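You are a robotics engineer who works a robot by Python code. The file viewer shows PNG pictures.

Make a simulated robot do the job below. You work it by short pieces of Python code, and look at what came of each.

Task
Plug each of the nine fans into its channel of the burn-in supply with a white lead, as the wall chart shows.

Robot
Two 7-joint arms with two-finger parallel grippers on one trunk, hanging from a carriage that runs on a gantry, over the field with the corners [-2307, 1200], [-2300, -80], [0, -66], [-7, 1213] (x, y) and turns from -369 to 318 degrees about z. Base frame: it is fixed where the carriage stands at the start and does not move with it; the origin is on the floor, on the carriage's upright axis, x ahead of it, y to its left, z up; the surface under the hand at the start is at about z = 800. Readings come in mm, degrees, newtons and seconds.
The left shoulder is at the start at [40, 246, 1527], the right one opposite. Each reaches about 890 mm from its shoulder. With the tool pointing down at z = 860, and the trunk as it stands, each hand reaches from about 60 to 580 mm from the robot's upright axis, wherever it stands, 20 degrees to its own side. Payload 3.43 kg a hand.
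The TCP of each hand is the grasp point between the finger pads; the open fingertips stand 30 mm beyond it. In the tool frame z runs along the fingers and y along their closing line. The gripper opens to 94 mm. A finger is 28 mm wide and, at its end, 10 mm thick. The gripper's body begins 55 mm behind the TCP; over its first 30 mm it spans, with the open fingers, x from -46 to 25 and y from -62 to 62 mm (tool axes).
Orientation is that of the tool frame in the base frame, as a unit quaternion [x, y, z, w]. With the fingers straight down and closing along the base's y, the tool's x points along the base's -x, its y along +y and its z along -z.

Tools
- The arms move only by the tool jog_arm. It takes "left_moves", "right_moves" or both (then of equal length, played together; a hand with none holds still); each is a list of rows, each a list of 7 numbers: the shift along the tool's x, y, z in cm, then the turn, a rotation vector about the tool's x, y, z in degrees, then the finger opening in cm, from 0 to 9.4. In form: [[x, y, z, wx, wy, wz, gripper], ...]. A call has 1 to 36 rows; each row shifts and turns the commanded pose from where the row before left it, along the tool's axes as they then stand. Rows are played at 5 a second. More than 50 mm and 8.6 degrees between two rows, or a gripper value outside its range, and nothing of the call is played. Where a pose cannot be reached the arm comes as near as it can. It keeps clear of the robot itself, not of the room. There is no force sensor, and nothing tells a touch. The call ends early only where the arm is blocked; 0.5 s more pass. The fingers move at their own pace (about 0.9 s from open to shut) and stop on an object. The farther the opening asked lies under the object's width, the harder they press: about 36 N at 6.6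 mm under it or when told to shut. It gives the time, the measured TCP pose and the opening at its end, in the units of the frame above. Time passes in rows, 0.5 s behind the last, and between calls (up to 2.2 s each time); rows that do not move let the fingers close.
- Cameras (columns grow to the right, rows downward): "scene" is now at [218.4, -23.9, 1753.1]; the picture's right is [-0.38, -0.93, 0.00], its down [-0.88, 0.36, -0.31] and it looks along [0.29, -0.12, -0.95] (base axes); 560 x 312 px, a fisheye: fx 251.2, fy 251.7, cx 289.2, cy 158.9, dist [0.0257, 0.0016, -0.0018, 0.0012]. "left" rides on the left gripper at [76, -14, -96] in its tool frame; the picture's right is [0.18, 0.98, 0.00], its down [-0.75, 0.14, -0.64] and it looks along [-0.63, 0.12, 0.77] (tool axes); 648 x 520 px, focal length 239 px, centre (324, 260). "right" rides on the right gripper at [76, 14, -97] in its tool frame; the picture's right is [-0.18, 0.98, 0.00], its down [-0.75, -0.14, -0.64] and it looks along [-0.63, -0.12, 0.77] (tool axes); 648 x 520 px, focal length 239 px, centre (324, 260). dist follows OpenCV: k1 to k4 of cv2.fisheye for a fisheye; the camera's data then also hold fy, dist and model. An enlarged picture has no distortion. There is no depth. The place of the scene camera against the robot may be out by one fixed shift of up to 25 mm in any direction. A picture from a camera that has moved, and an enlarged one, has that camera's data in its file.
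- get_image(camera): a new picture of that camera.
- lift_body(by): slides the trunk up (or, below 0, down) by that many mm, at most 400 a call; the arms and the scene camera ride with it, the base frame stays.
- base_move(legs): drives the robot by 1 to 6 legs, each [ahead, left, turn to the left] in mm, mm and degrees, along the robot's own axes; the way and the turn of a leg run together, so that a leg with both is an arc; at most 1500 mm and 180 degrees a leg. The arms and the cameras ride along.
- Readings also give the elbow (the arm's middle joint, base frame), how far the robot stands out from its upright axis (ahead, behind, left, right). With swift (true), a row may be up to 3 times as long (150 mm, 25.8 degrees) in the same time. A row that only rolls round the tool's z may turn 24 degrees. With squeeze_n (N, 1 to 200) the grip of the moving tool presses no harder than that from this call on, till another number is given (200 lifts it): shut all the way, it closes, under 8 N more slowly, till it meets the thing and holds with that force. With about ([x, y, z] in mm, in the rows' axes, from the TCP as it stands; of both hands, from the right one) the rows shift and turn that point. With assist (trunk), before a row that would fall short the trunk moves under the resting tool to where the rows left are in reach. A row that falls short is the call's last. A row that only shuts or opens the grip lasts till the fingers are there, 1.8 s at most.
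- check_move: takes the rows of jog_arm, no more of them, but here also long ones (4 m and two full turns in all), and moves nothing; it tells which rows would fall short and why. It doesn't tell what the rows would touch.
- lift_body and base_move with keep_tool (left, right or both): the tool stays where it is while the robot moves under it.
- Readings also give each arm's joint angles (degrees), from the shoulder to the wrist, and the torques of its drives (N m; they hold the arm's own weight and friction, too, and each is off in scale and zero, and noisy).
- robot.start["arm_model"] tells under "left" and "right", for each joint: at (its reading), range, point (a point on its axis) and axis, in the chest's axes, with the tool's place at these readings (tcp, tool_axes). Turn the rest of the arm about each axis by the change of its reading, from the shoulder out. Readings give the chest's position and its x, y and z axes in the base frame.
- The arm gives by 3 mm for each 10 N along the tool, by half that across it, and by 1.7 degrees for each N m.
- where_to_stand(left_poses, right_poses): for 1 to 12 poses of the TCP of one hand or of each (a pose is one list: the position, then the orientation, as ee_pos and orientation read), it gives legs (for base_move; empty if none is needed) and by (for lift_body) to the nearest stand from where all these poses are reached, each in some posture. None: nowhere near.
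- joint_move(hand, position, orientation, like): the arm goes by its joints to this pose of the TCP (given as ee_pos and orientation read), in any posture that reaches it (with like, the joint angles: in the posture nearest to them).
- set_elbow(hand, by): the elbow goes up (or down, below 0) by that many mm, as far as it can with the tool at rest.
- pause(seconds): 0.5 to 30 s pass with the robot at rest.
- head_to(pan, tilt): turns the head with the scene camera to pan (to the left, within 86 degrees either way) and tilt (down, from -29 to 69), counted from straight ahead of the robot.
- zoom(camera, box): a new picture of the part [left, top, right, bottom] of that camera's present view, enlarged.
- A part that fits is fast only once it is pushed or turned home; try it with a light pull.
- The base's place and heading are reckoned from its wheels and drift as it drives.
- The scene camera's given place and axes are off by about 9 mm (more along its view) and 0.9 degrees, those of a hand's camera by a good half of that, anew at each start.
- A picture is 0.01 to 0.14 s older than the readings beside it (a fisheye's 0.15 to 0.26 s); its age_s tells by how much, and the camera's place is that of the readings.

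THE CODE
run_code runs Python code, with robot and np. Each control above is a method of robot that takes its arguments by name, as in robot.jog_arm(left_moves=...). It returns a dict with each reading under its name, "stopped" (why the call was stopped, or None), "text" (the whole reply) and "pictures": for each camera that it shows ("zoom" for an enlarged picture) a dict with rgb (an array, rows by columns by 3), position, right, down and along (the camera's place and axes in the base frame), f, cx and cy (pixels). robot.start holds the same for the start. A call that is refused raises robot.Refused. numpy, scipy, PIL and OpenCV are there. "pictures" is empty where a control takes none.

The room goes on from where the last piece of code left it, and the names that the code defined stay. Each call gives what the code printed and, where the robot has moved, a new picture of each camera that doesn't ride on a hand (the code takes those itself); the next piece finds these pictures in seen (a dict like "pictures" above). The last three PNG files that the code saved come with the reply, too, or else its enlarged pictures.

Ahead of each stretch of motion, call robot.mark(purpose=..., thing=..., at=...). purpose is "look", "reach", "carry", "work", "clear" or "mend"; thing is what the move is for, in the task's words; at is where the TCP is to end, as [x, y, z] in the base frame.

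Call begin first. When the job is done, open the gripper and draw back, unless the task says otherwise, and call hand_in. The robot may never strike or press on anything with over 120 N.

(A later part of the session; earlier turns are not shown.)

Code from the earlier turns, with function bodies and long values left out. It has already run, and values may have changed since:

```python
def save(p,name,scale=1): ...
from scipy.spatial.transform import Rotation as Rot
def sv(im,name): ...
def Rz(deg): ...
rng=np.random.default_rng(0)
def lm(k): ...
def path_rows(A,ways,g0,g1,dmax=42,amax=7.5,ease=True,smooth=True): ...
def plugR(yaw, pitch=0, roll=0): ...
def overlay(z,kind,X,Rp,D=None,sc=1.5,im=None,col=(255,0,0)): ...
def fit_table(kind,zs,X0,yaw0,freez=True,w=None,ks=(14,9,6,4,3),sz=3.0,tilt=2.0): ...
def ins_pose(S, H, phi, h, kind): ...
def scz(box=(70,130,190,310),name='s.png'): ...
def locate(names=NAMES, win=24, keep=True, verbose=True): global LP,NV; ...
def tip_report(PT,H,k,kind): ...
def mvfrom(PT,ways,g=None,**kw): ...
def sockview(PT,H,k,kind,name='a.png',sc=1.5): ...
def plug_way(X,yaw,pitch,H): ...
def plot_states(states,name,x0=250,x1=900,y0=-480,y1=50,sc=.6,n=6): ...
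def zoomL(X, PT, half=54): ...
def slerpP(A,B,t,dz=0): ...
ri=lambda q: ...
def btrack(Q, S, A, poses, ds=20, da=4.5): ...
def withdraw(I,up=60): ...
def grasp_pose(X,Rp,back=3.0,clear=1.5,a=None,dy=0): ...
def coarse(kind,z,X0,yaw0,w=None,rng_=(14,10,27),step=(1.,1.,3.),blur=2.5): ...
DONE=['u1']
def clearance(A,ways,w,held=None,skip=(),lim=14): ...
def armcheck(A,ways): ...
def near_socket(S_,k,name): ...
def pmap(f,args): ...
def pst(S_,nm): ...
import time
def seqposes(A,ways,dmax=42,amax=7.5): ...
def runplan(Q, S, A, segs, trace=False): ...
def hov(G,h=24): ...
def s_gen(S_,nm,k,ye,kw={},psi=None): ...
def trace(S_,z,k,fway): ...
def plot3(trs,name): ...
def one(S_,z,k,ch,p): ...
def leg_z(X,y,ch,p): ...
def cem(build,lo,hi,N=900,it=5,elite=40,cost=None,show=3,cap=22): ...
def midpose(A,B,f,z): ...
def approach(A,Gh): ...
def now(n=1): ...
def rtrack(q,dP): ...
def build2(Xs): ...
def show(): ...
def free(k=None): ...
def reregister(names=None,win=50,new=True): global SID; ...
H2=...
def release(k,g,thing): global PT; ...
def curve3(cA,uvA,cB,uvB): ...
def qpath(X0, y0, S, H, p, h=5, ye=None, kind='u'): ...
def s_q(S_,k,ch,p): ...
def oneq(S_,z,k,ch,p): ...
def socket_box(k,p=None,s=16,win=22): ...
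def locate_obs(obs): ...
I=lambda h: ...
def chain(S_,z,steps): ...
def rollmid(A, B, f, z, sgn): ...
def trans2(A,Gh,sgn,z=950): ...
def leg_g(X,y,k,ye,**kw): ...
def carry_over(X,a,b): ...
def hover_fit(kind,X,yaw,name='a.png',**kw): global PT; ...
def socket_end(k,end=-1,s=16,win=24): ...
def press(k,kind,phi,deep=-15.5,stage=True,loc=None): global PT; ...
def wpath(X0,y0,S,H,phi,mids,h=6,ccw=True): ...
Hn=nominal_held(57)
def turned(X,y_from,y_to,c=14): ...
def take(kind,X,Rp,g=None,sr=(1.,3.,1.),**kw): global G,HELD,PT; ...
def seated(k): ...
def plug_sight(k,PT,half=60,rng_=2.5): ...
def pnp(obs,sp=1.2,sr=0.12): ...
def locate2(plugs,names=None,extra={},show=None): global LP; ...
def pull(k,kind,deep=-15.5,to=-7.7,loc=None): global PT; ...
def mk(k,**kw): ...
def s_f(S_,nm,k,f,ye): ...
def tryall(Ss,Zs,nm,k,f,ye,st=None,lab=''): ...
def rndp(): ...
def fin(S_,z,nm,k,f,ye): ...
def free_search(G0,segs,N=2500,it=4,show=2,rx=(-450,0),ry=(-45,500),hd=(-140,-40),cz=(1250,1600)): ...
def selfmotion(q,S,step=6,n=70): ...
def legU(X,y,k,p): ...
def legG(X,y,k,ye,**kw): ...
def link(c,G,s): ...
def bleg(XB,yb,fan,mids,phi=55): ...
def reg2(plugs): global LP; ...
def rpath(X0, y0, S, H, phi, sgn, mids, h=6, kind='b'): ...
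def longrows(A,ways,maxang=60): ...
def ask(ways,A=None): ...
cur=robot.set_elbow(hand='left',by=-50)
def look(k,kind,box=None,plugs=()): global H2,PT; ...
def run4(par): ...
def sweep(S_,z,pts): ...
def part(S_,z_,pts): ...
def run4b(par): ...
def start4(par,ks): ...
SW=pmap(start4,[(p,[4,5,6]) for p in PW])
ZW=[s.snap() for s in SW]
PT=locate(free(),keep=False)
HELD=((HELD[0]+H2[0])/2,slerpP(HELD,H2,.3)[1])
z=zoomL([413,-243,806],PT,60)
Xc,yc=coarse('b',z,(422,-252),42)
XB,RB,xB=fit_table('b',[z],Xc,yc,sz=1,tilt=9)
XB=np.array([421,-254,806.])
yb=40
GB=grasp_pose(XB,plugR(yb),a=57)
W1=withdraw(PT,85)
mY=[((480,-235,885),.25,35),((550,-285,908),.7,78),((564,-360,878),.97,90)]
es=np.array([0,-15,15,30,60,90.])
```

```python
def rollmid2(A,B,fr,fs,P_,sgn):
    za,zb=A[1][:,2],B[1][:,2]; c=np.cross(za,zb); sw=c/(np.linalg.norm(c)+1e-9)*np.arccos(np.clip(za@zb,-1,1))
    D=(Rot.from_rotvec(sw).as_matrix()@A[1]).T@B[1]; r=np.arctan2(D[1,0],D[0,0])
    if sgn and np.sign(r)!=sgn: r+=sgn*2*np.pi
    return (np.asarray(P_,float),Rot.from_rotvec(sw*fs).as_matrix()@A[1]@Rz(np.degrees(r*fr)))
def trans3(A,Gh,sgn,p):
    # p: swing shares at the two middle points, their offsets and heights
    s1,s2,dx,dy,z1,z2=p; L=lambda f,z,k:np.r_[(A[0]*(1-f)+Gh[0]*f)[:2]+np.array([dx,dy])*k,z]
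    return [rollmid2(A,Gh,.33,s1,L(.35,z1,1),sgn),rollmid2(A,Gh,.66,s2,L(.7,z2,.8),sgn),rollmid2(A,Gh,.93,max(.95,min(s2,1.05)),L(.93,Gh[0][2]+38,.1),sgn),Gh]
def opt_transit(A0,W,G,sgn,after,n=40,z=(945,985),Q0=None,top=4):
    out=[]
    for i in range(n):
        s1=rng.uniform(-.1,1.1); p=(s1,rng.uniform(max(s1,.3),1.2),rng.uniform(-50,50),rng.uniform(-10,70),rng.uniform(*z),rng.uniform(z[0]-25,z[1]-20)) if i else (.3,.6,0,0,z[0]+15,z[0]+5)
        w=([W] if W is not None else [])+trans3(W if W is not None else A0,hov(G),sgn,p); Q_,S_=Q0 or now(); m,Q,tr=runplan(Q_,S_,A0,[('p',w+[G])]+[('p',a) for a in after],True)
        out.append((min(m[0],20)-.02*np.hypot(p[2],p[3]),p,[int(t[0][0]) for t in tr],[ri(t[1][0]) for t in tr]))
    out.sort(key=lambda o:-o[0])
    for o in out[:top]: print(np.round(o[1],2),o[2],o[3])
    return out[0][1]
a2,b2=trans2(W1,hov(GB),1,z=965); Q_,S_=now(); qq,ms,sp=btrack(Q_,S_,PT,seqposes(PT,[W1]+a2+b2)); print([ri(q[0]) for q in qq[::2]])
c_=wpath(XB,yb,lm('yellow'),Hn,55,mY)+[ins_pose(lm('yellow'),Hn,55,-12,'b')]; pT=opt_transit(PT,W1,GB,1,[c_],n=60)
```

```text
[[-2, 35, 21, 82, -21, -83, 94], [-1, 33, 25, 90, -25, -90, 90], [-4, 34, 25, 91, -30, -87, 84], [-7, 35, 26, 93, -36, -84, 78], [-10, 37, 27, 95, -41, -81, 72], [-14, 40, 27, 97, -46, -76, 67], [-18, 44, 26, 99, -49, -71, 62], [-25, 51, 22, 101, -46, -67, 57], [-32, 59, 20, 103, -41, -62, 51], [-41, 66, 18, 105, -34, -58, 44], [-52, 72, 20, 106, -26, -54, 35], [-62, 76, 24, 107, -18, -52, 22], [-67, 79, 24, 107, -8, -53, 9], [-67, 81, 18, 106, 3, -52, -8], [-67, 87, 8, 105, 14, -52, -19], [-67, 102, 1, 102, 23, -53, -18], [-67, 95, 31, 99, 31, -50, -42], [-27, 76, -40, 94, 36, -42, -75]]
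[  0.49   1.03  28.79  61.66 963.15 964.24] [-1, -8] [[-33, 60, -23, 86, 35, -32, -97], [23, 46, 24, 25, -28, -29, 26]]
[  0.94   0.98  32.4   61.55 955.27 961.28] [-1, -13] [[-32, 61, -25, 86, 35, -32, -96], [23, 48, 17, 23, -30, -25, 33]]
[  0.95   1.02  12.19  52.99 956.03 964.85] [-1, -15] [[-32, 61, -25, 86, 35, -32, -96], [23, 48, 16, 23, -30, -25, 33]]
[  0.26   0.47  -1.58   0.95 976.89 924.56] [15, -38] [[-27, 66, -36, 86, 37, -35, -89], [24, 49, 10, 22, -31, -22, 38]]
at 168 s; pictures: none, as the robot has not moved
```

```python
def carryB(XB,yb,fan,ccw,p,phi,H=None,pos=None,h=6):
    t1,t2,p1,p2=p; pos=pos or [m[0] for m in mY]
    return wpath(XB,yb,lm(fan),H or Hn,phi,[(pos[0],t1,p1),(pos[1],t2,p2),(pos[2],.97,90)],ccw=ccw,h=h)
t0=time.time(); out=[]
for i in range(160):
    s,ccw=((1,True),(-1,False))[i%2]; s1=rng.uniform(-.1,1.1); p=(s1,rng.uniform(max(s1,.3),1.2),rng.uniform(-50,70),rng.uniform(-10,70),rng.uniform(945,985),rng.uniform(920,965))
    t1=rng.uniform(.1,.55); pc=(t1,rng.uniform(max(t1+.1,.5),.9),rng.uniform(15,65),rng.uniform(60,95)); phi=rng.uniform(50,68)
    w=[W1]+trans3(W1,hov(GB),s,p); c_=carryB(XB,yb,'yellow',ccw,pc,phi)+[ins_pose(lm('yellow'),Hn,phi,-12,'b')]
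    n=1; Q_,S_=now(n); m,Q,tr=runplan(Q_,S_,PT,[('p',w+[GB]),('p',c_)],True); out.append((m[0],s,p,pc,phi,[int(t[0][0]) for t in tr],[ri(t[1][0]) for t in tr]))
out.sort(key=lambda o:-o[0])
for o in out[:6]: print(o[1],np.round(o[2],2),np.round(o[3],2),round(o[4]),o[5],o[6])
for s,ccw in ((1,True),(-1,False)):
    w=trans3(W1,hov(GB),s,(.26,.47,0,0,975,930)); c_=carryB(XB,yb,'yellow',ccw,(.25,.7,35,78),55)+[ins_pose(lm('yellow'),Hn,55,-12,'b')]
    def build(Xs): n=len(Xs); Q_,S_=now(n); return runplan(Q_,S_,PT,[('p',[W1]),('b',np.c_[Xs,S_[:,3]]),('p',w+[GB]),('p',c_)],True)
    print(s); xb,qs=cem(build,[-280,0,-120],[-100,260,-70],N=200,it=3,show=2,elite=20); print([ri(q) for q in qs])
print(time.time()-t0)
```

```text
-1 [  0.66   0.99  60.75  40.78 969.99 955.2 ] [ 0.12  0.8  49.79 82.74] 53 [8, 10] [[15, -13, 92, 87, -33, -30, 155], [24, 51, 1, 24, -32, -19, 49]]
-1 [  0.02   0.8   63.17   7.94 975.01 956.09] [ 0.43  0.87 53.19 75.26] 51 [8, 6] [[16, -13, 93, 86, -33, -30, 154], [22, 49, 8, 27, -30, -24, 46]]
-1 [ -0.02   1.12  38.4    9.34 979.18 940.51] [ 0.43  0.87 54.46 91.65] 53 [8, 4] [[18, -13, 96, 86, -34, -31, 151], [24, 51, -2, 24, -32, -18, 52]]
-1 [  0.91   1.07  64.01  10.83 951.45 927.2 ] [ 0.36  0.51 62.36 93.45] 51 [9, 3] [[9, -12, 85, 87, -30, -27, 161], [27, 55, -22, 25, -32, -11, 69]]
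-1 [  0.25   1.13  61.19  39.1  968.23 954.16] [ 0.33  0.79 63.34 89.38] 58 [9, 2] [[22, -12, 101, 86, -36, -33, 147], [30, 52, -5, 16, -34, -13, 45]]
-1 [  0.23   0.42  25.83  67.19 980.1  962.63] [ 0.32  0.79 53.84 78.67] 57 [8, 1] [[12, -12, 88, 87, -31, -28, 158], [27, 51, 1, 19, -33, -17, 42]]
1
[-180, 46, -87] [24, 20, 20, 22] end [3, 53, -2, 57, -33, -23, 68]
[-177, 73, -90] [24, 20, 20, 22] end [4, 55, -5, 54, -32, -21, 72]
[[-1, 32, 25, 89, -24, -90, 92], [-6, 27, 21, 103, -24, -95, 94], [-24, 65, -46, 93, 48, -36, -100], [3, 53, -2, 57, -33, -23, 68]]
-1
[-280, 0, -101] [24, 24, 4, 0] end [-11, 55, 36, 27, -40, -9, 42]
[-280, 0, -101] [24, 24, 5, 0] end [-11, 55, 36, 27, -40, -9, 42]
[[-1, 32, 25, 89, -24, -90, 92], [-19, 20, 60, 100, -31, -83, 80], [23, 11, 142, 77, -63, -51, 140], [-11, 55, 36, 27, -40, -9, 42]]
53.27894735336304
at 168 s; pictures: none, as the robot has not moved
```

```python
def fin4(S_,z,ccw,pc):
    S_.restore(z); S_.move([plug_way(p[:3],p[3],p[4],S_.H) for p in [(330,-240,900,-90,90),(430,-315,870,-90,90)]]+[ins_pose(lm('u4'),S_.H,0,-8.5,'u')],settle=.5); S_.let(fix=True); S_.move([withdraw(S_.A,110)],settle=.3); a=pst(S_,'b4'); s0=S_.states()
    n=s_f(S_,'b4','yellow',lambda X,y,S,H:carryB(X,y,'yellow',ccw,pc,55,H),215 if ccw else -145); return a,n,[min(near_socket(S_,4,k),99) for k in ('u5','green')],s0,S_.states()
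st={}
for ccw,pc in ((True,(.25,.7,35,78)),(False,(.12,.8,50,83))):
    r=pmap(fin4,[(SW[j],ZW[j],ccw,pc) for j in range(4)]); print(ccw,[q[:3] for q in r])
    for j in range(4): st['%s %d'%(ccw,j)]=r[j][4]
for j in range(4): st['before %d'%j]=r[j][3]
plot_states(st,'a.png',x0=150,x1=750,n=4,y1=30)
```

```text
True [('b4 [416, -253, 806] y-53 p0 r0', 8.8, [99, 99]), ('b4 [419, -254, 806] y-66 p0 r0', 99, [99, 99]), ('b4 [419, -253, 806] y-57 p0 r0', 19.1, [99, 99]), ('b4 [422, -251, 806] y26 p4 r0', 99, [99, 99])]
False [('b4 [416, -253, 806] y-53 p0 r0', 99, [99, 99]), ('b4 [419, -254, 806] y-66 p0 r0', 99, [99, 99]), ('b4 [419, -253, 806] y-57 p0 r0', 99, [99, 99]), ('b4 [422, -251, 806] y26 p4 r0', 99, [99, 99])]
at 168 s; pictures: a.png
```

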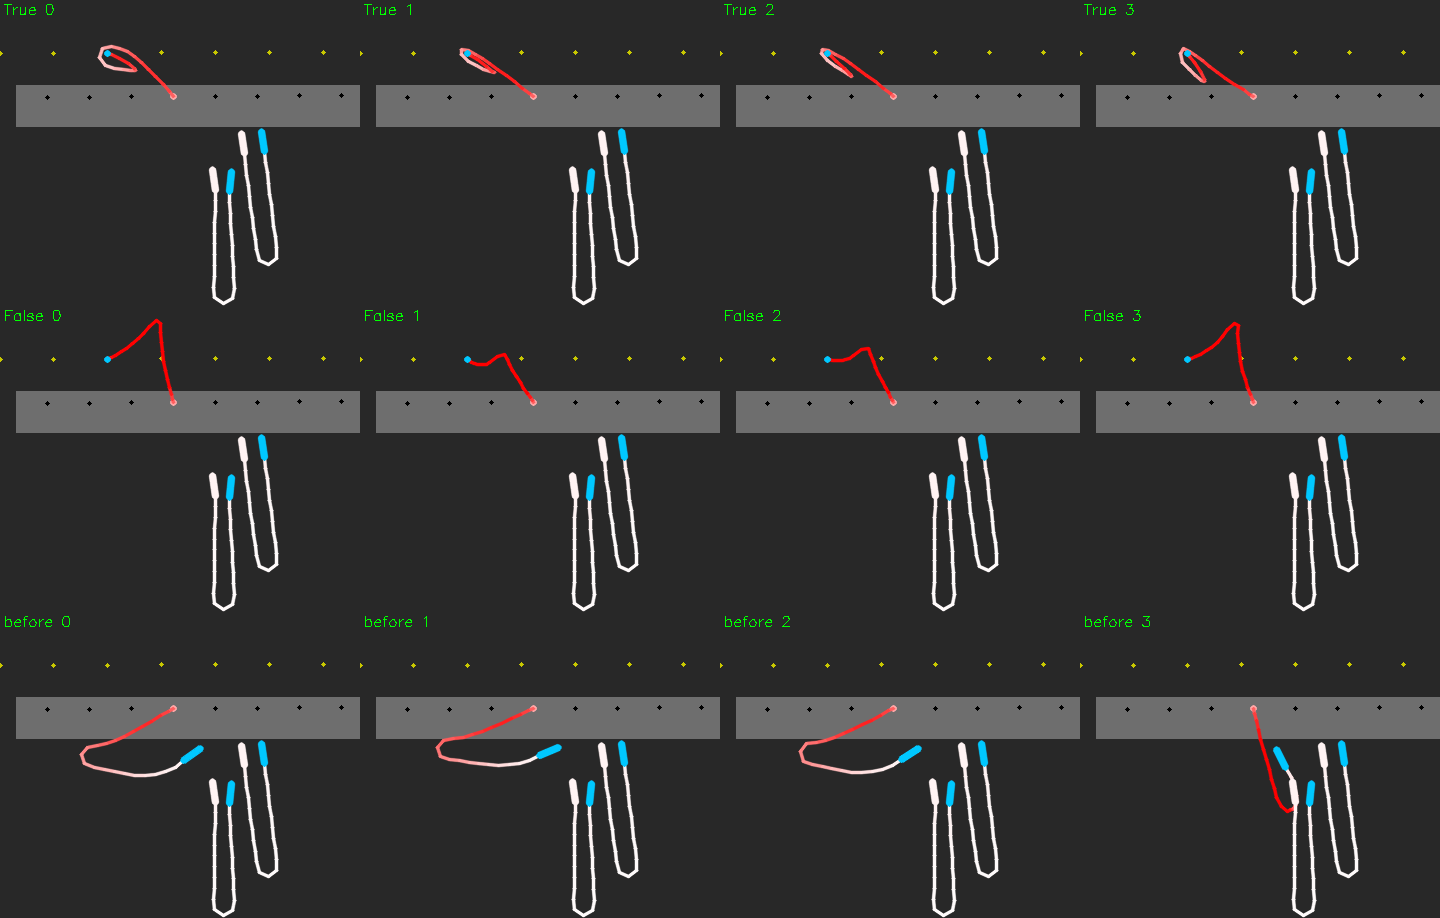

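```python
best=out[0]; release('u4',2.1,'channel 4, let go of the flat plug and draw back')
W1=withdraw(PT,85); w=[W1]+trans3(W1,hov(GB,30),-1,best[2]); print(armcheck(PT,w),clearance(PT,w,21))
if mvfrom(PT,w[:3]): PT=locate(free(),keep=False); save(LP,'l0.png',1.6); scz((60,220,150,312))
```

```text
t 168.7 grip 20.9 None
seen ['u5', 'yellow', 'green'] view corr [-0.11  0.65 -1.49 -0.04  0.01  0.03] max res 0.2
margin 9 step 3 end [16, -14, 93, 93, -34, -34, 157] {('finger', 'u4'): (3.0, 0.0)}
t 172.8 stop None read [451.6, -218.9, 955.6] grip 20.9 q [4, -4, 80, 102, -36, -44, 133] chest 1374.9
seen ['u5', 'u6', 'yellow', 'green'] view corr [ 2.06 -0.43  0.32 -0.02 -0.04 -0.12] max res 0.4
at 173 s; pictures: scene, l0.png, s.png
```

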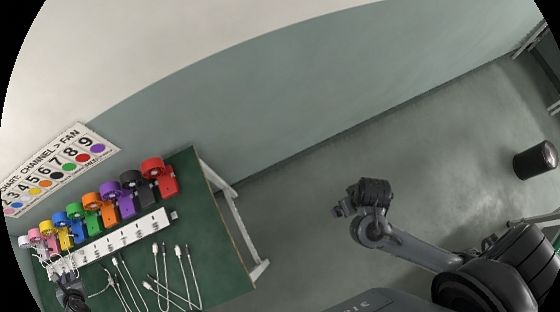

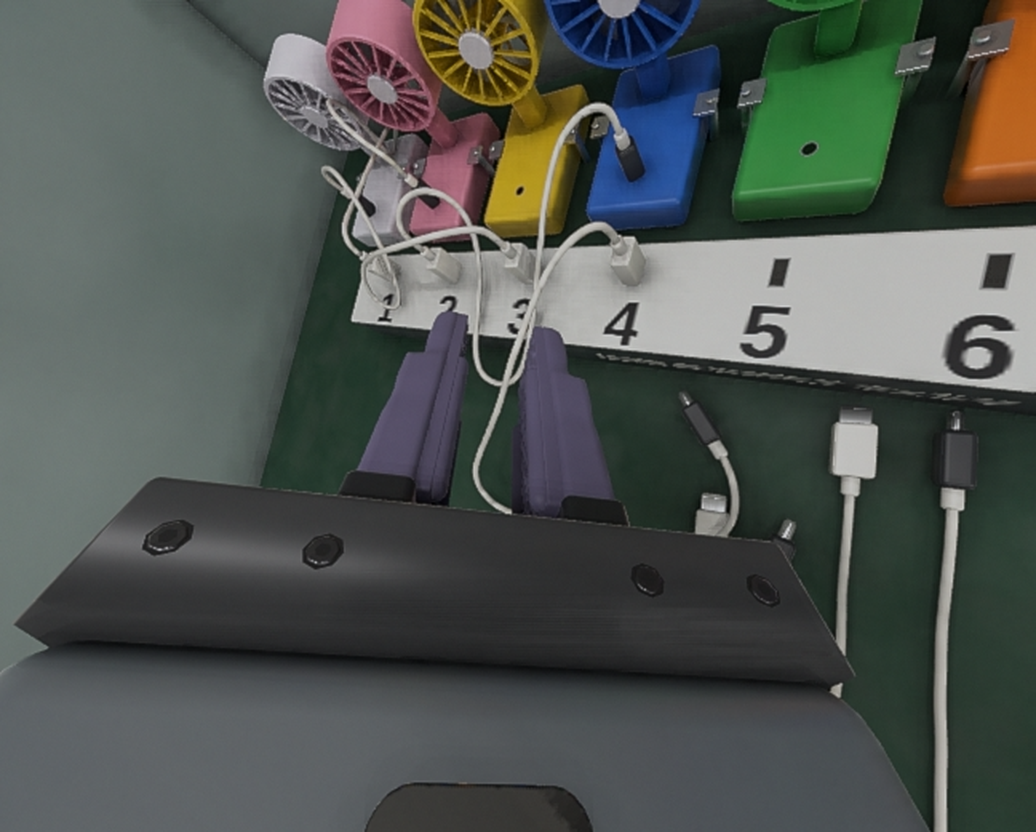

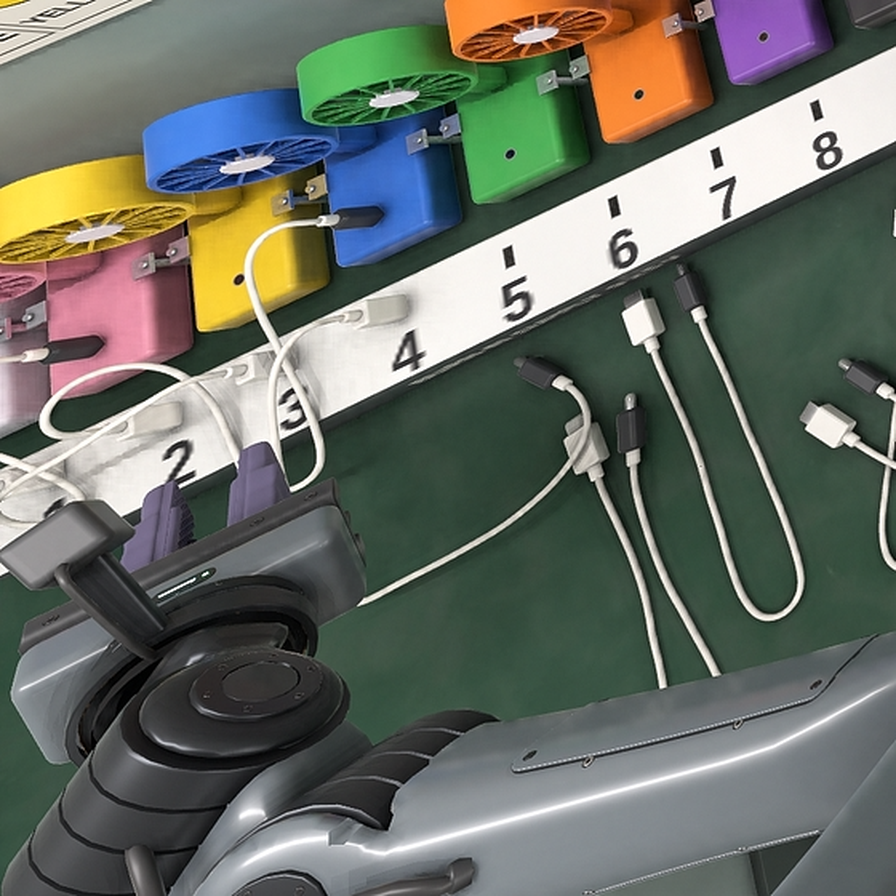

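```python
z=zoomL([413,-243,806],PT,54); Xc,yc=coarse('b',z,(421,-254),40); XB,RB,xB=fit_table('b',[z],Xc,yc,sz=.5,tilt=9); zB0=z
GB=grasp_pose(XB,plugR(xB[3]),a=57); w=[rollmid2(PT,GB,.75,.9,hov(GB,62)[0]+[4,4,0],-1),hov(GB,20)]; print(armcheck(PT,w+[GB]),clearance(PT,w+[GB],21))
robot.mark(purpose='reach',thing='round plug of the fourth white lead',at=GB[0].round(1).tolist())
if mvfrom(PT,w): X,Rp,x=hover_fit('b',XB,xB[3],sz=.5,tilt=9); print((PT[0]-w[-1][0]).round(1))
```

```text
b plug [ 420.58 -254.36  805.79   42.03    0.92    0.08] table 799.72 med 0.02 n 111
margin 7 step 3 end [16, -13, 92, 87, -30, -29, 154] {('finger', 'strip'): (9.1, 0.95), ('finger', 'bench'): (1.5, 0.95)}
t 175.6 stop None read [398.4, -226.1, 849.4] grip 20.9 q [37, -10, 118, 90, -38, -42, 132] chest 1375.5
seen ['u5', 'u6', 'u7', 'green', 'orange'] view corr [ 2.51  0.27  0.49  0.04 -0.04 -0.03] max res 0.3
b plug [ 420.59 -254.26  805.81   42.11    0.53    0.08] table 799.74 med 0.02 n 144
[ 1.2 -0.1 -0.4]
at 176 s; pictures: scene, a.png, l0.png
```

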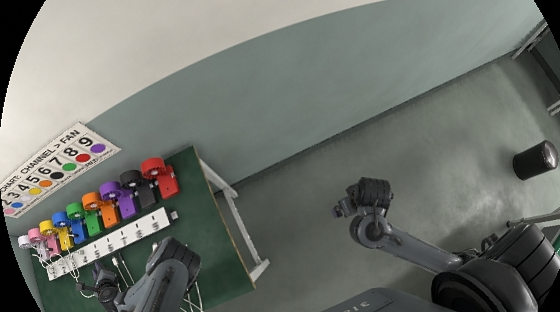

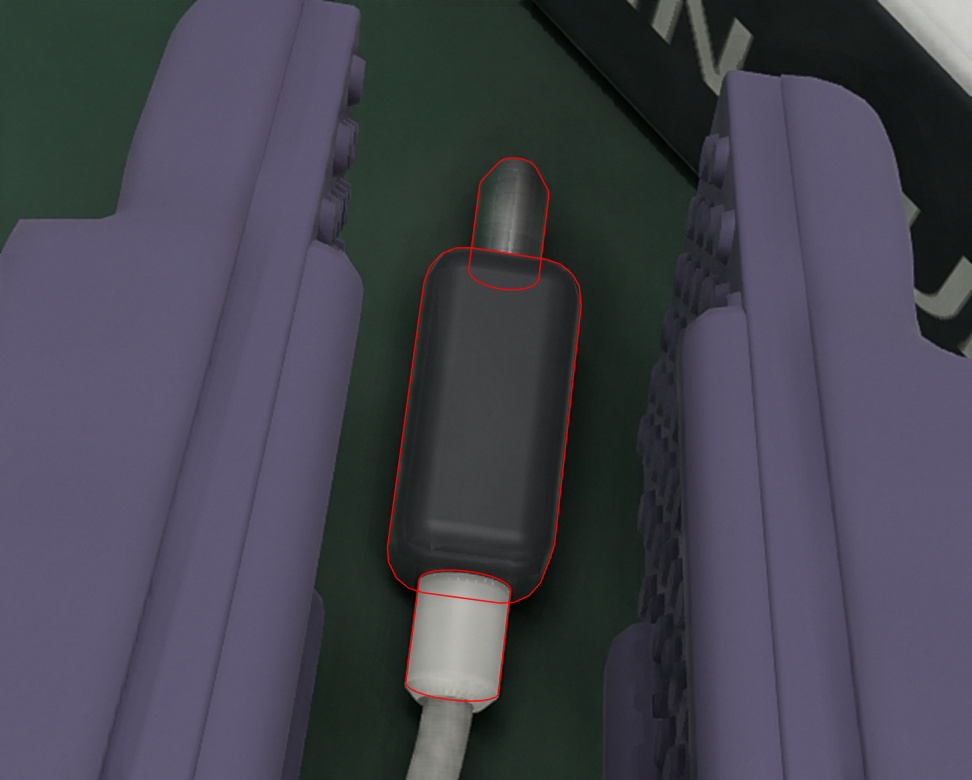

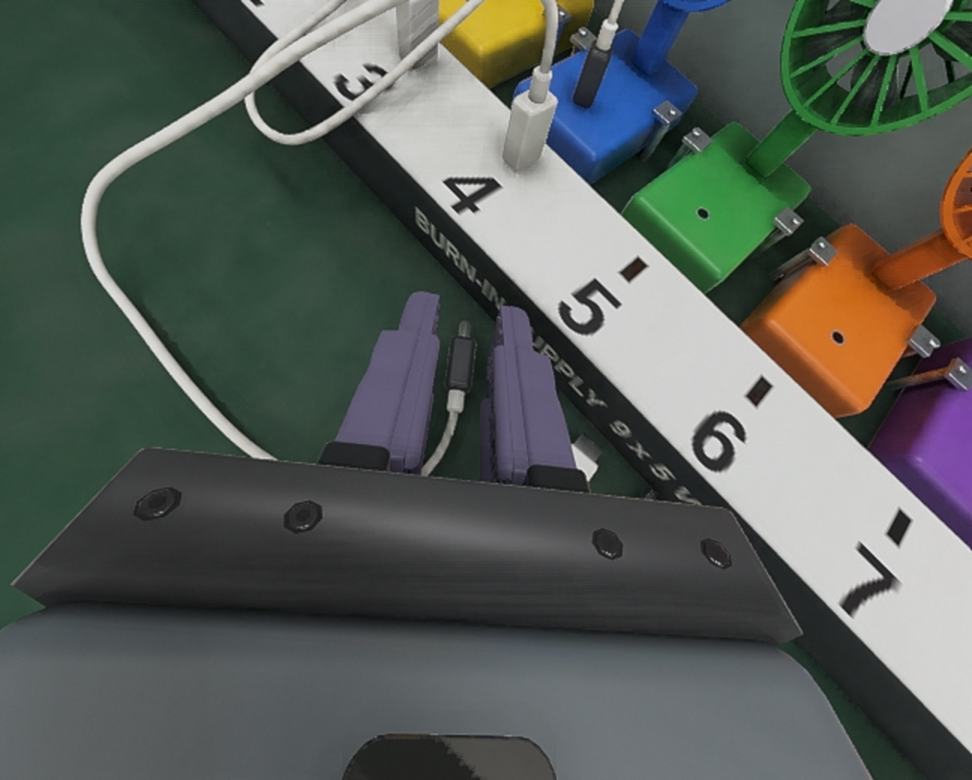

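```python
take('b',X,plugR(x[3]),sr=(1,1.5,1)); Xh=PT[0]+PT[1]@HELD[0]; out=[]
posY=[(478,-232,895),(548,-295,932),(566,-376,900)]
for i in range(50):
    t1=rng.uniform(.1,.55); pc=(t1,rng.uniform(max(t1+.1,.5),.92),rng.uniform(15,65),rng.uniform(60,95)); phi=rng.uniform(51,60)
    c_=carryB(Xh,x[3],'yellow',False,pc,phi,HELD,posY)+[ins_pose(lm('yellow'),HELD,phi,-12,'b')]; Q_,S_=now(); m,Q=runplan(Q_,S_,PT,[('p',c_)]); out.append((m[0],pc,phi,ri(Q[0]),c_))
out.sort(key=lambda o:-o[0])
for o in out[:4]: print(round(o[0]),np.round(o[1],2),round(o[2]),o[3],{k:v for k,v in clearance(PT,o[4],11,HELD).items() if v[1]>.05},len(path_rows(PT,o[4][:-1],0,0)[0]))
```

```text
t 176.4 stop None read [397.8, -225.4, 829.4] grip 20.9 q [36, -9, 119, 86, -38, -39, 131] chest 1375.5
t 177.1 grip 10.7 None
held shift(d,w,u) [0.37 0.5  0.58] turn [-1.48  1.05  0.5 ] sd [0.28 0.05 0.48 0.91 0.45 0.33] med 0.46 n 58 X [ 0.05 -0.46 43.04] tilt 58.1
13 [ 0.26  0.84 52.6  82.8 ] 53 [26, 48, 16, 21, -29, -26, 31] {('plug', 'fan'): (-11.6, 0.99), ('finger', 'fan'): (0.6, 0.99)} 30
13 [ 0.3   0.8  38.87 86.99] 51 [26, 49, 7, 21, -30, -23, 41] {('plug', 'fan'): (-11.6, 0.99), ('finger', 'fan'): (0.6, 0.99)} 29
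13 [ 0.28  0.52 41.28 61.5 ] 51 [26, 49, 9, 21, -30, -24, 39] {('plug', 'fan'): (-11.6, 0.99), ('finger', 'fan'): (0.6, 0.99)} 30
13 [ 0.11  0.9  56.33 87.04] 53 [25, 46, 21, 22, -28, -29, 26] {('plug', 'fan'): (-11.6, 0.99), ('finger', 'fan'): (0.6, 0.99)} 33
at 177 s; pictures: scene, a.png
```

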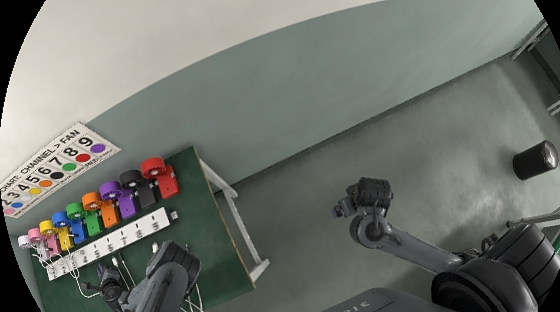

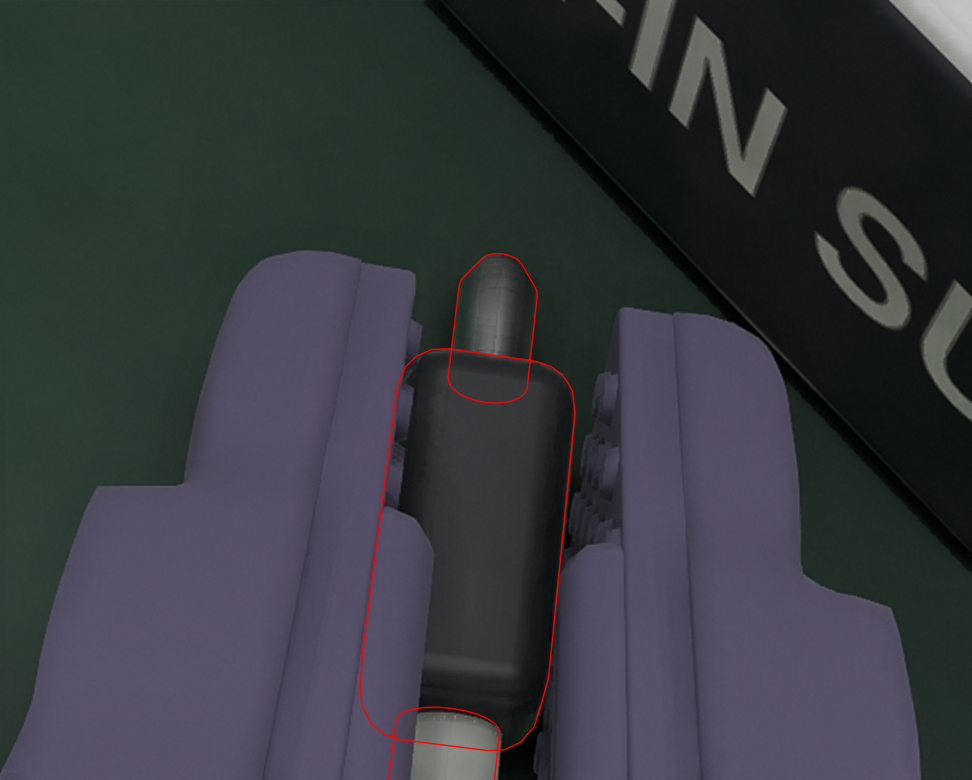

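```python
_,pc,phiY,_,c_=out[0]; phiY=round(phiY); w=carryB(Xh,x[3],'yellow',False,pc,phiY,HELD,posY,h=7)
robot.mark(purpose='carry',thing='round plug of the fourth lead to the yellow fan',at=w[-1][0].round(1).tolist())
if mvfrom(PT,w): look('yellow','b',(30,200,130,312),['blue','u3','pink']); print((PT[0]-w[-1][0]).round(1))
```

```text
t 183.8 stop None read [557.7, -370.7, 881.0] grip 10.7 q [20, 48, 20, 31, -33, -31, 35] chest 1375.4
blue score 2.21; u3 score 3.79; pink score 2.05; used ['yellow', 'blue', 'u3', 'pink'] view corr [-1.56  1.08 -0.94  0.07  0.01 -0.06] max res 1.2
held shift(d,w,u) [-0.12  0.11 -0.23] turn [ 0.1   1.38 -0.4 ] sd [0.35 0.14 0.58 1.41 1.3  0.79] med 0.09 n 59 X [-0.21 -0.56 43.06] tilt 59.4
tip - socket [-1.03  1.65  8.25] axis [0.  0.2] yaw of width -53.1
tip - socket [-0.79  1.27  8.37] axis [ 1.2 -0.7] yaw of width -53.2
[-1.   1.6  1.3]
at 184 s; pictures: scene, a.png, l0.png, s.png
```

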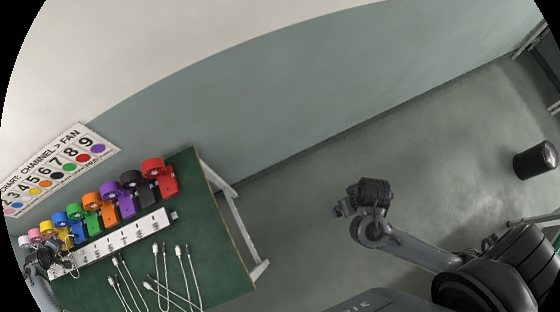

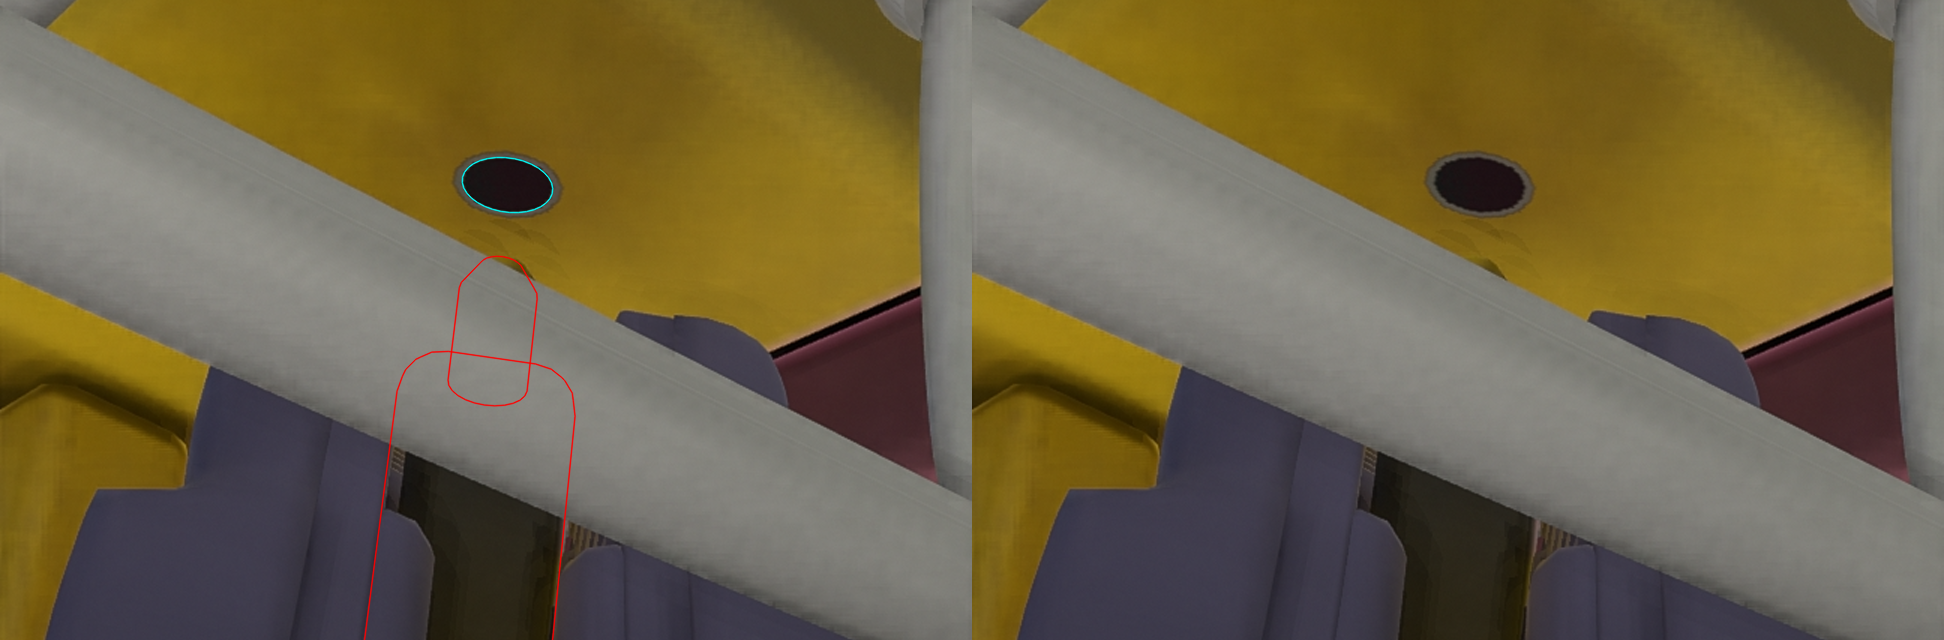

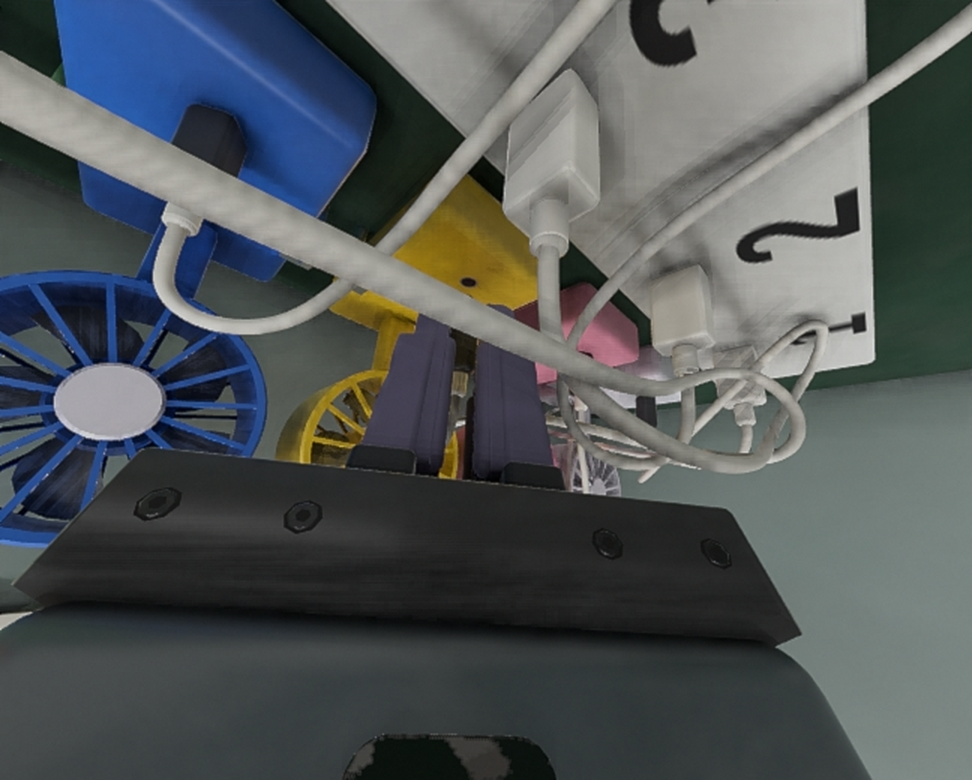

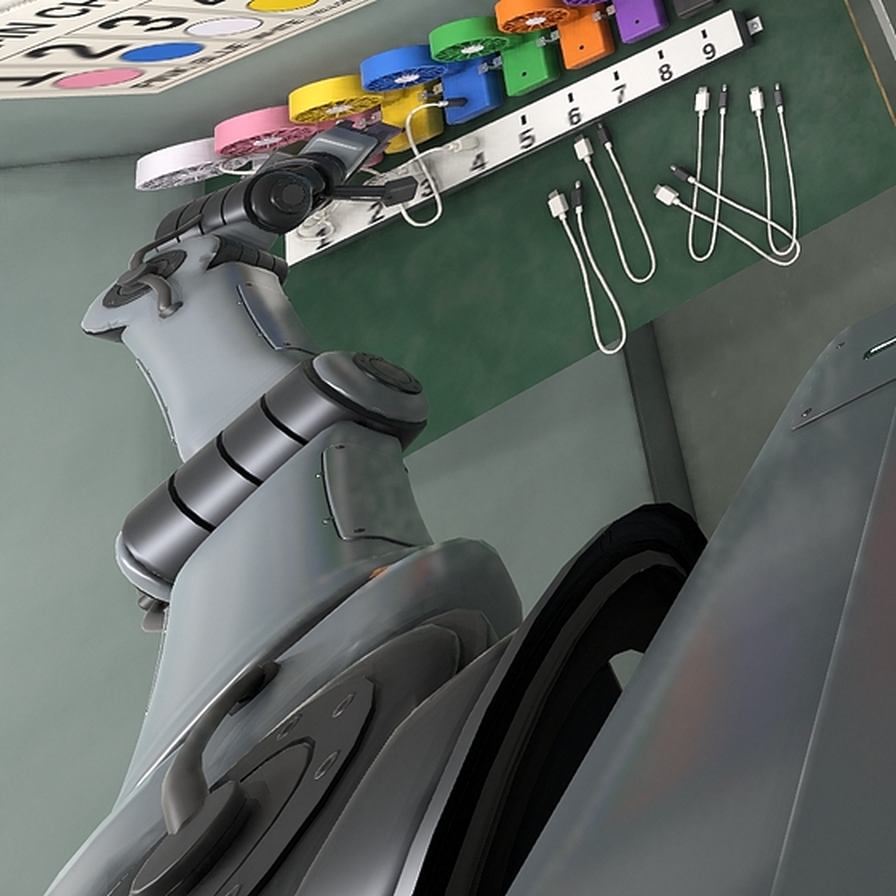

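```python
HELD=(HELD[0]*.7+H2[0]*.3,HELD[1]); locY=lambda:locate2(['u3','u2','blue'],names=[]); e=press('yellow','b',phiY,loc=locY); save(LP,'l0.png',1.5)
```

```text
t 184.9 stop None read [560.6, -372.6, 871.1] grip 10.7 q [24, 48, 19, 24, -31, -29, 31] chest 1375.8
u3 score 3.64; u2 score 3.03; blue score 3.25; used ['u3', 'u2', 'blue'] view corr [-1.51  1.17 -0.24  0.01  0.02  0.04] max res 0.3
tip - socket [ 0.53 -1.6  -0.9 ] axis [-0.3 -0.1] yaw of width -53.2
NOT ENTERED
at 185 s; pictures: scene, a.png, l0.png
```

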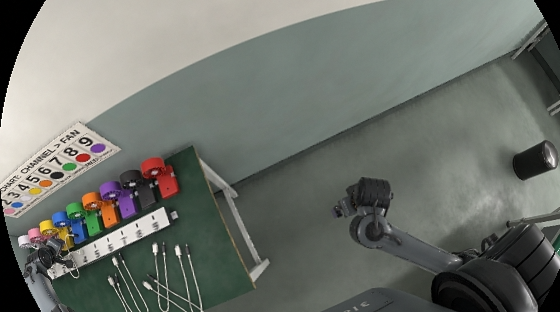

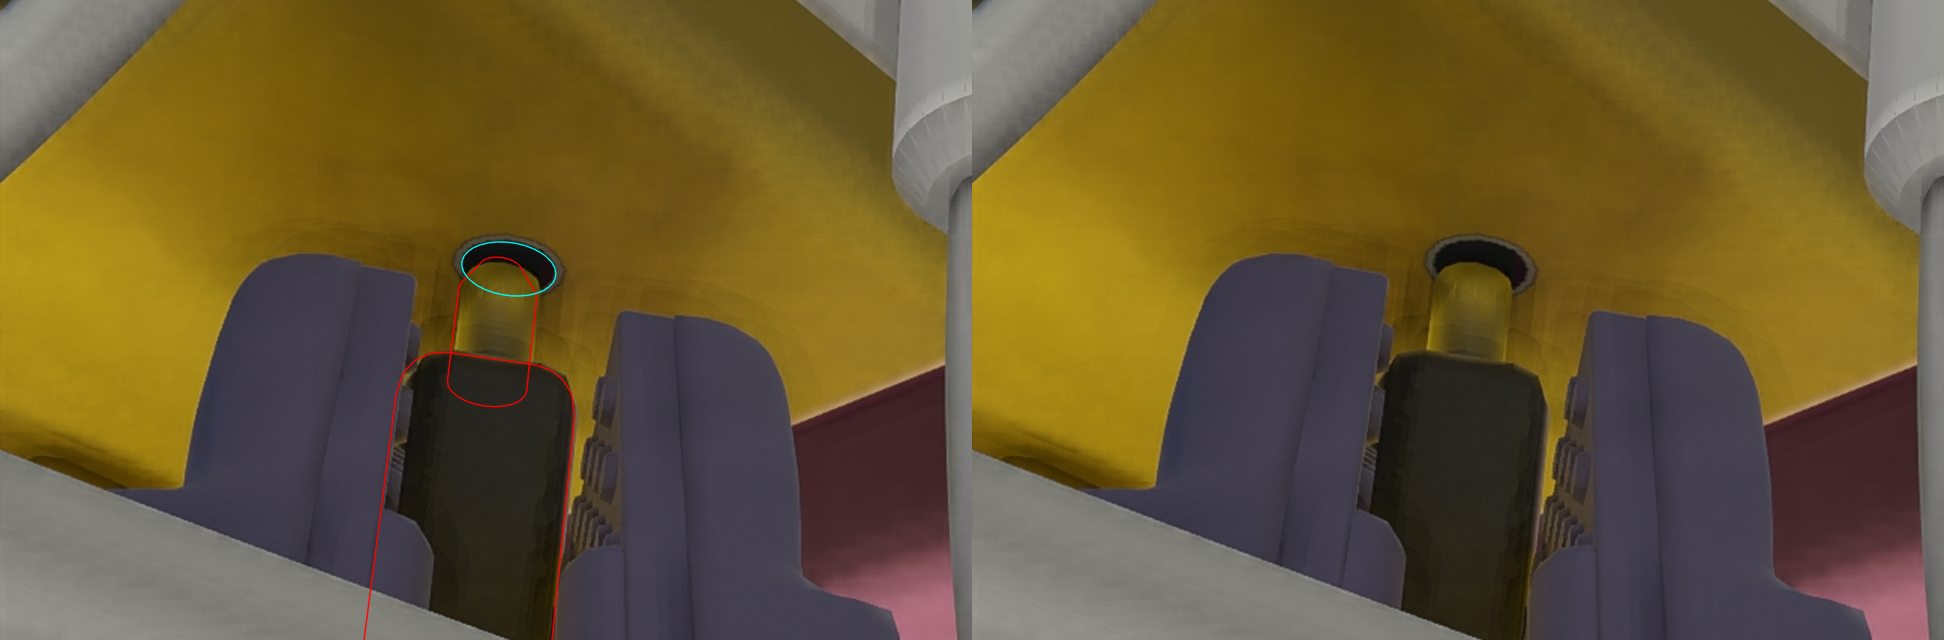

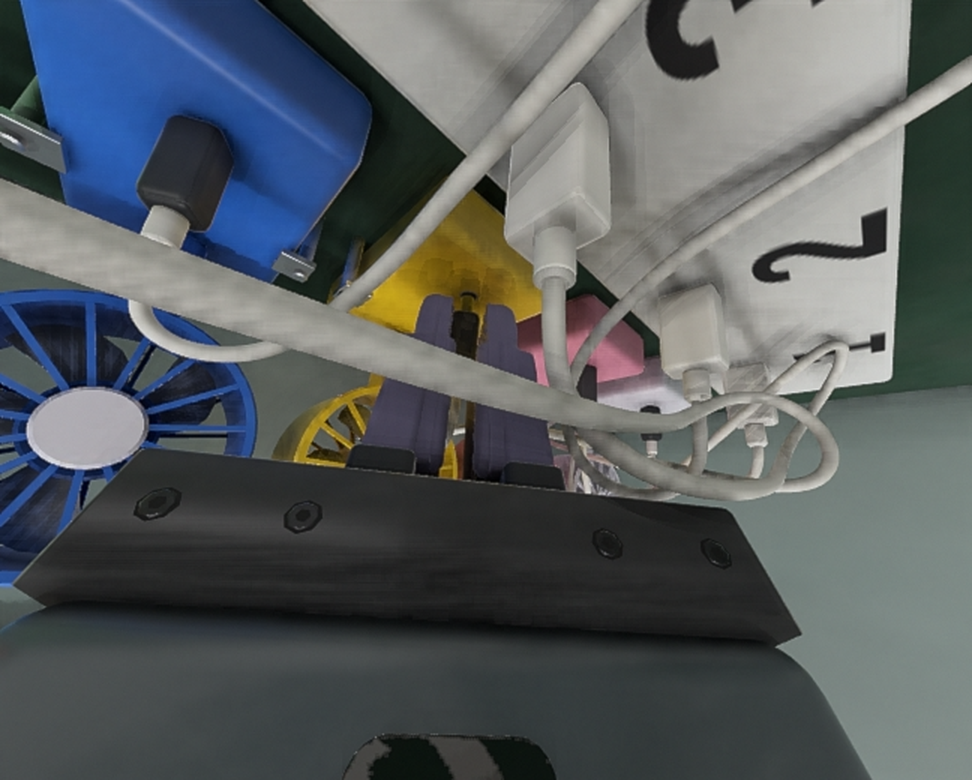

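```python
robot.mark(purpose='mend',thing='centre the round plug on the yellow socket and press it home',at=ins_pose(lm('yellow'),HELD,phiY,-9.2,'b')[0].round(1).tolist())
I=lambda h:ins_pose(lm('yellow'),HELD,phiY,h,'b'); d=np.array([0.53,-1.6,0]); sh=lambda A,v:(A[0]+v,A[1])
mvfrom(sh(I(-6),d),[sh(I(0.3),d*.6),I(0.3),I(-6)],dmax=4,ease=False,smooth=False); P2=locY(); e=tip_report(P2,HELD,'yellow','b'); z=sockview(P2,HELD,'yellow','b')
```

```text
t 185.9 stop None read [559.1, -372.7, 868.1] grip 10.7 q [24, 48, 19, 25, -30, -28, 31] chest 1375.5
u3 score 3.63; u2 score 3.16; blue score 3.49; used ['u3', 'u2', 'blue'] view corr [-1.06  0.67 -0.44 -0.01  0.05 -0.02] max res 0.4
tip - socket [ 0.1  -0.65 -3.87] axis [-0.  -0.1] yaw of width -53.1
at 186 s; pictures: scene, a.png
```

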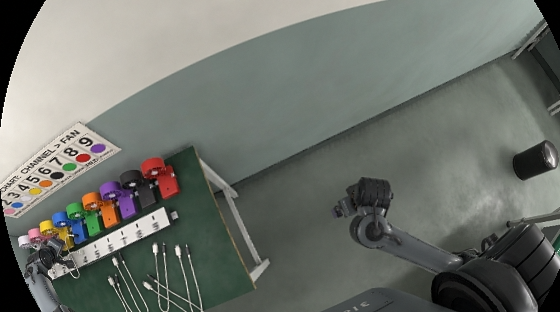

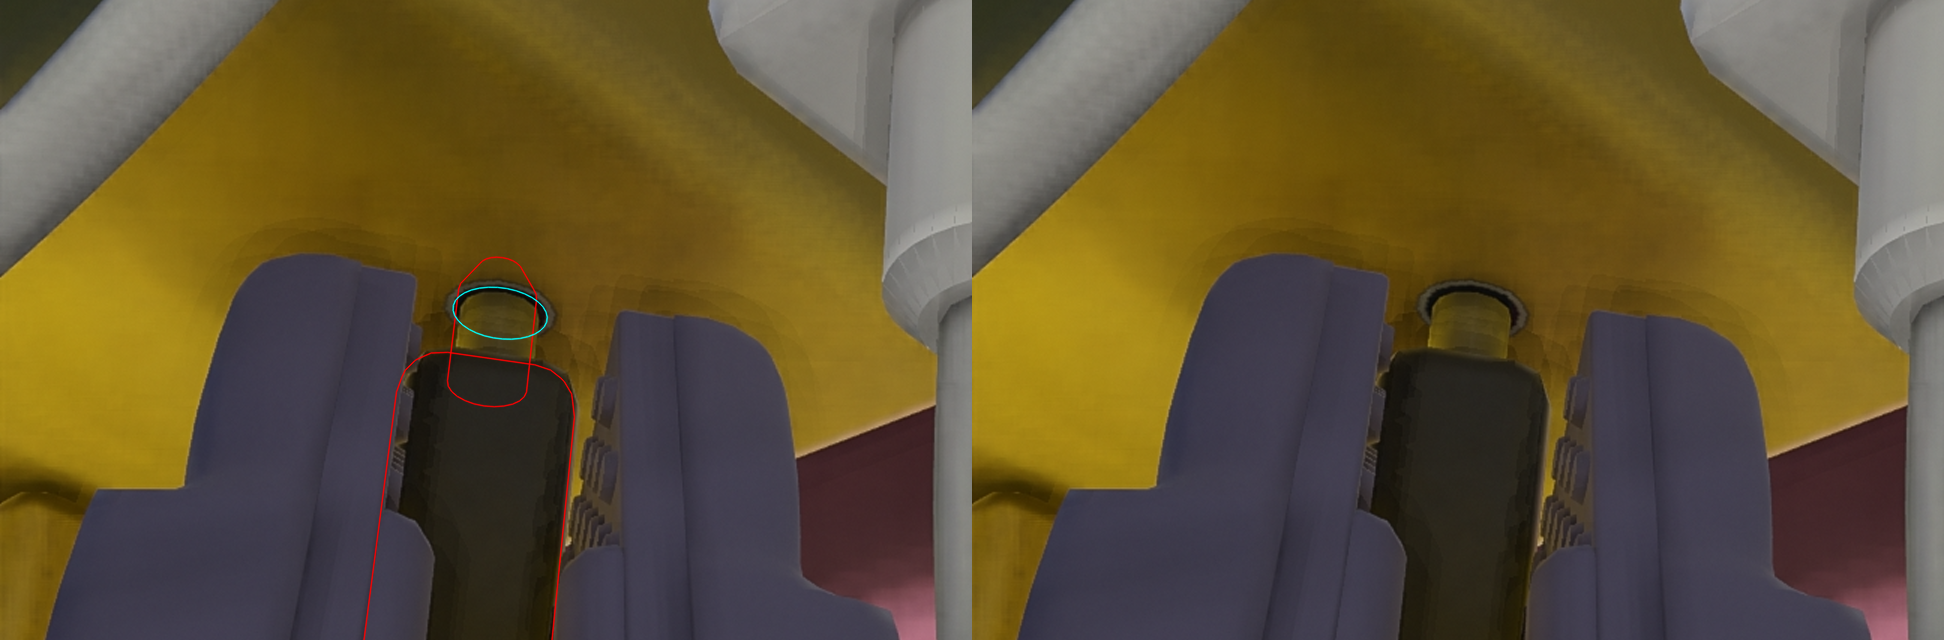

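```python
import inspect, time
robot.mark(purpose='work',thing='press the round plug home in the yellow fan',at=I(-9.2)[0].round(1).tolist())
mvfrom(I(-6),[I(-15.5)],dmax=4,ease=False)
print(cur['left_joint torques'])
PT=locY(); e=tip_report(PT,HELD,'yellow','b'); z=sockview(PT,HELD,'yellow','b'); save(LP,'l0.png',1.5)
```

```text
t 186.7 stop None read [559.6, -370.8, 862.9] grip 10.8 q [27, 48, 18, 19, -29, -26, 28] chest 1375.9
[6.42, 11.92, 1.2, 1.37, 2.59, 0.43, -0.2]
u3 score 3.55; u2 score 3.14; blue score 3.29; used ['u3', 'u2', 'blue'] view corr [-1.02  1.2   0.44 -0.01  0.06  0.01] max res 0.6
tip - socket [ 0.37 -1.06 -8.71] axis [-0.2 -0.5] yaw of width -53.3
at 187 s; pictures: scene, a.png, l0.png
```

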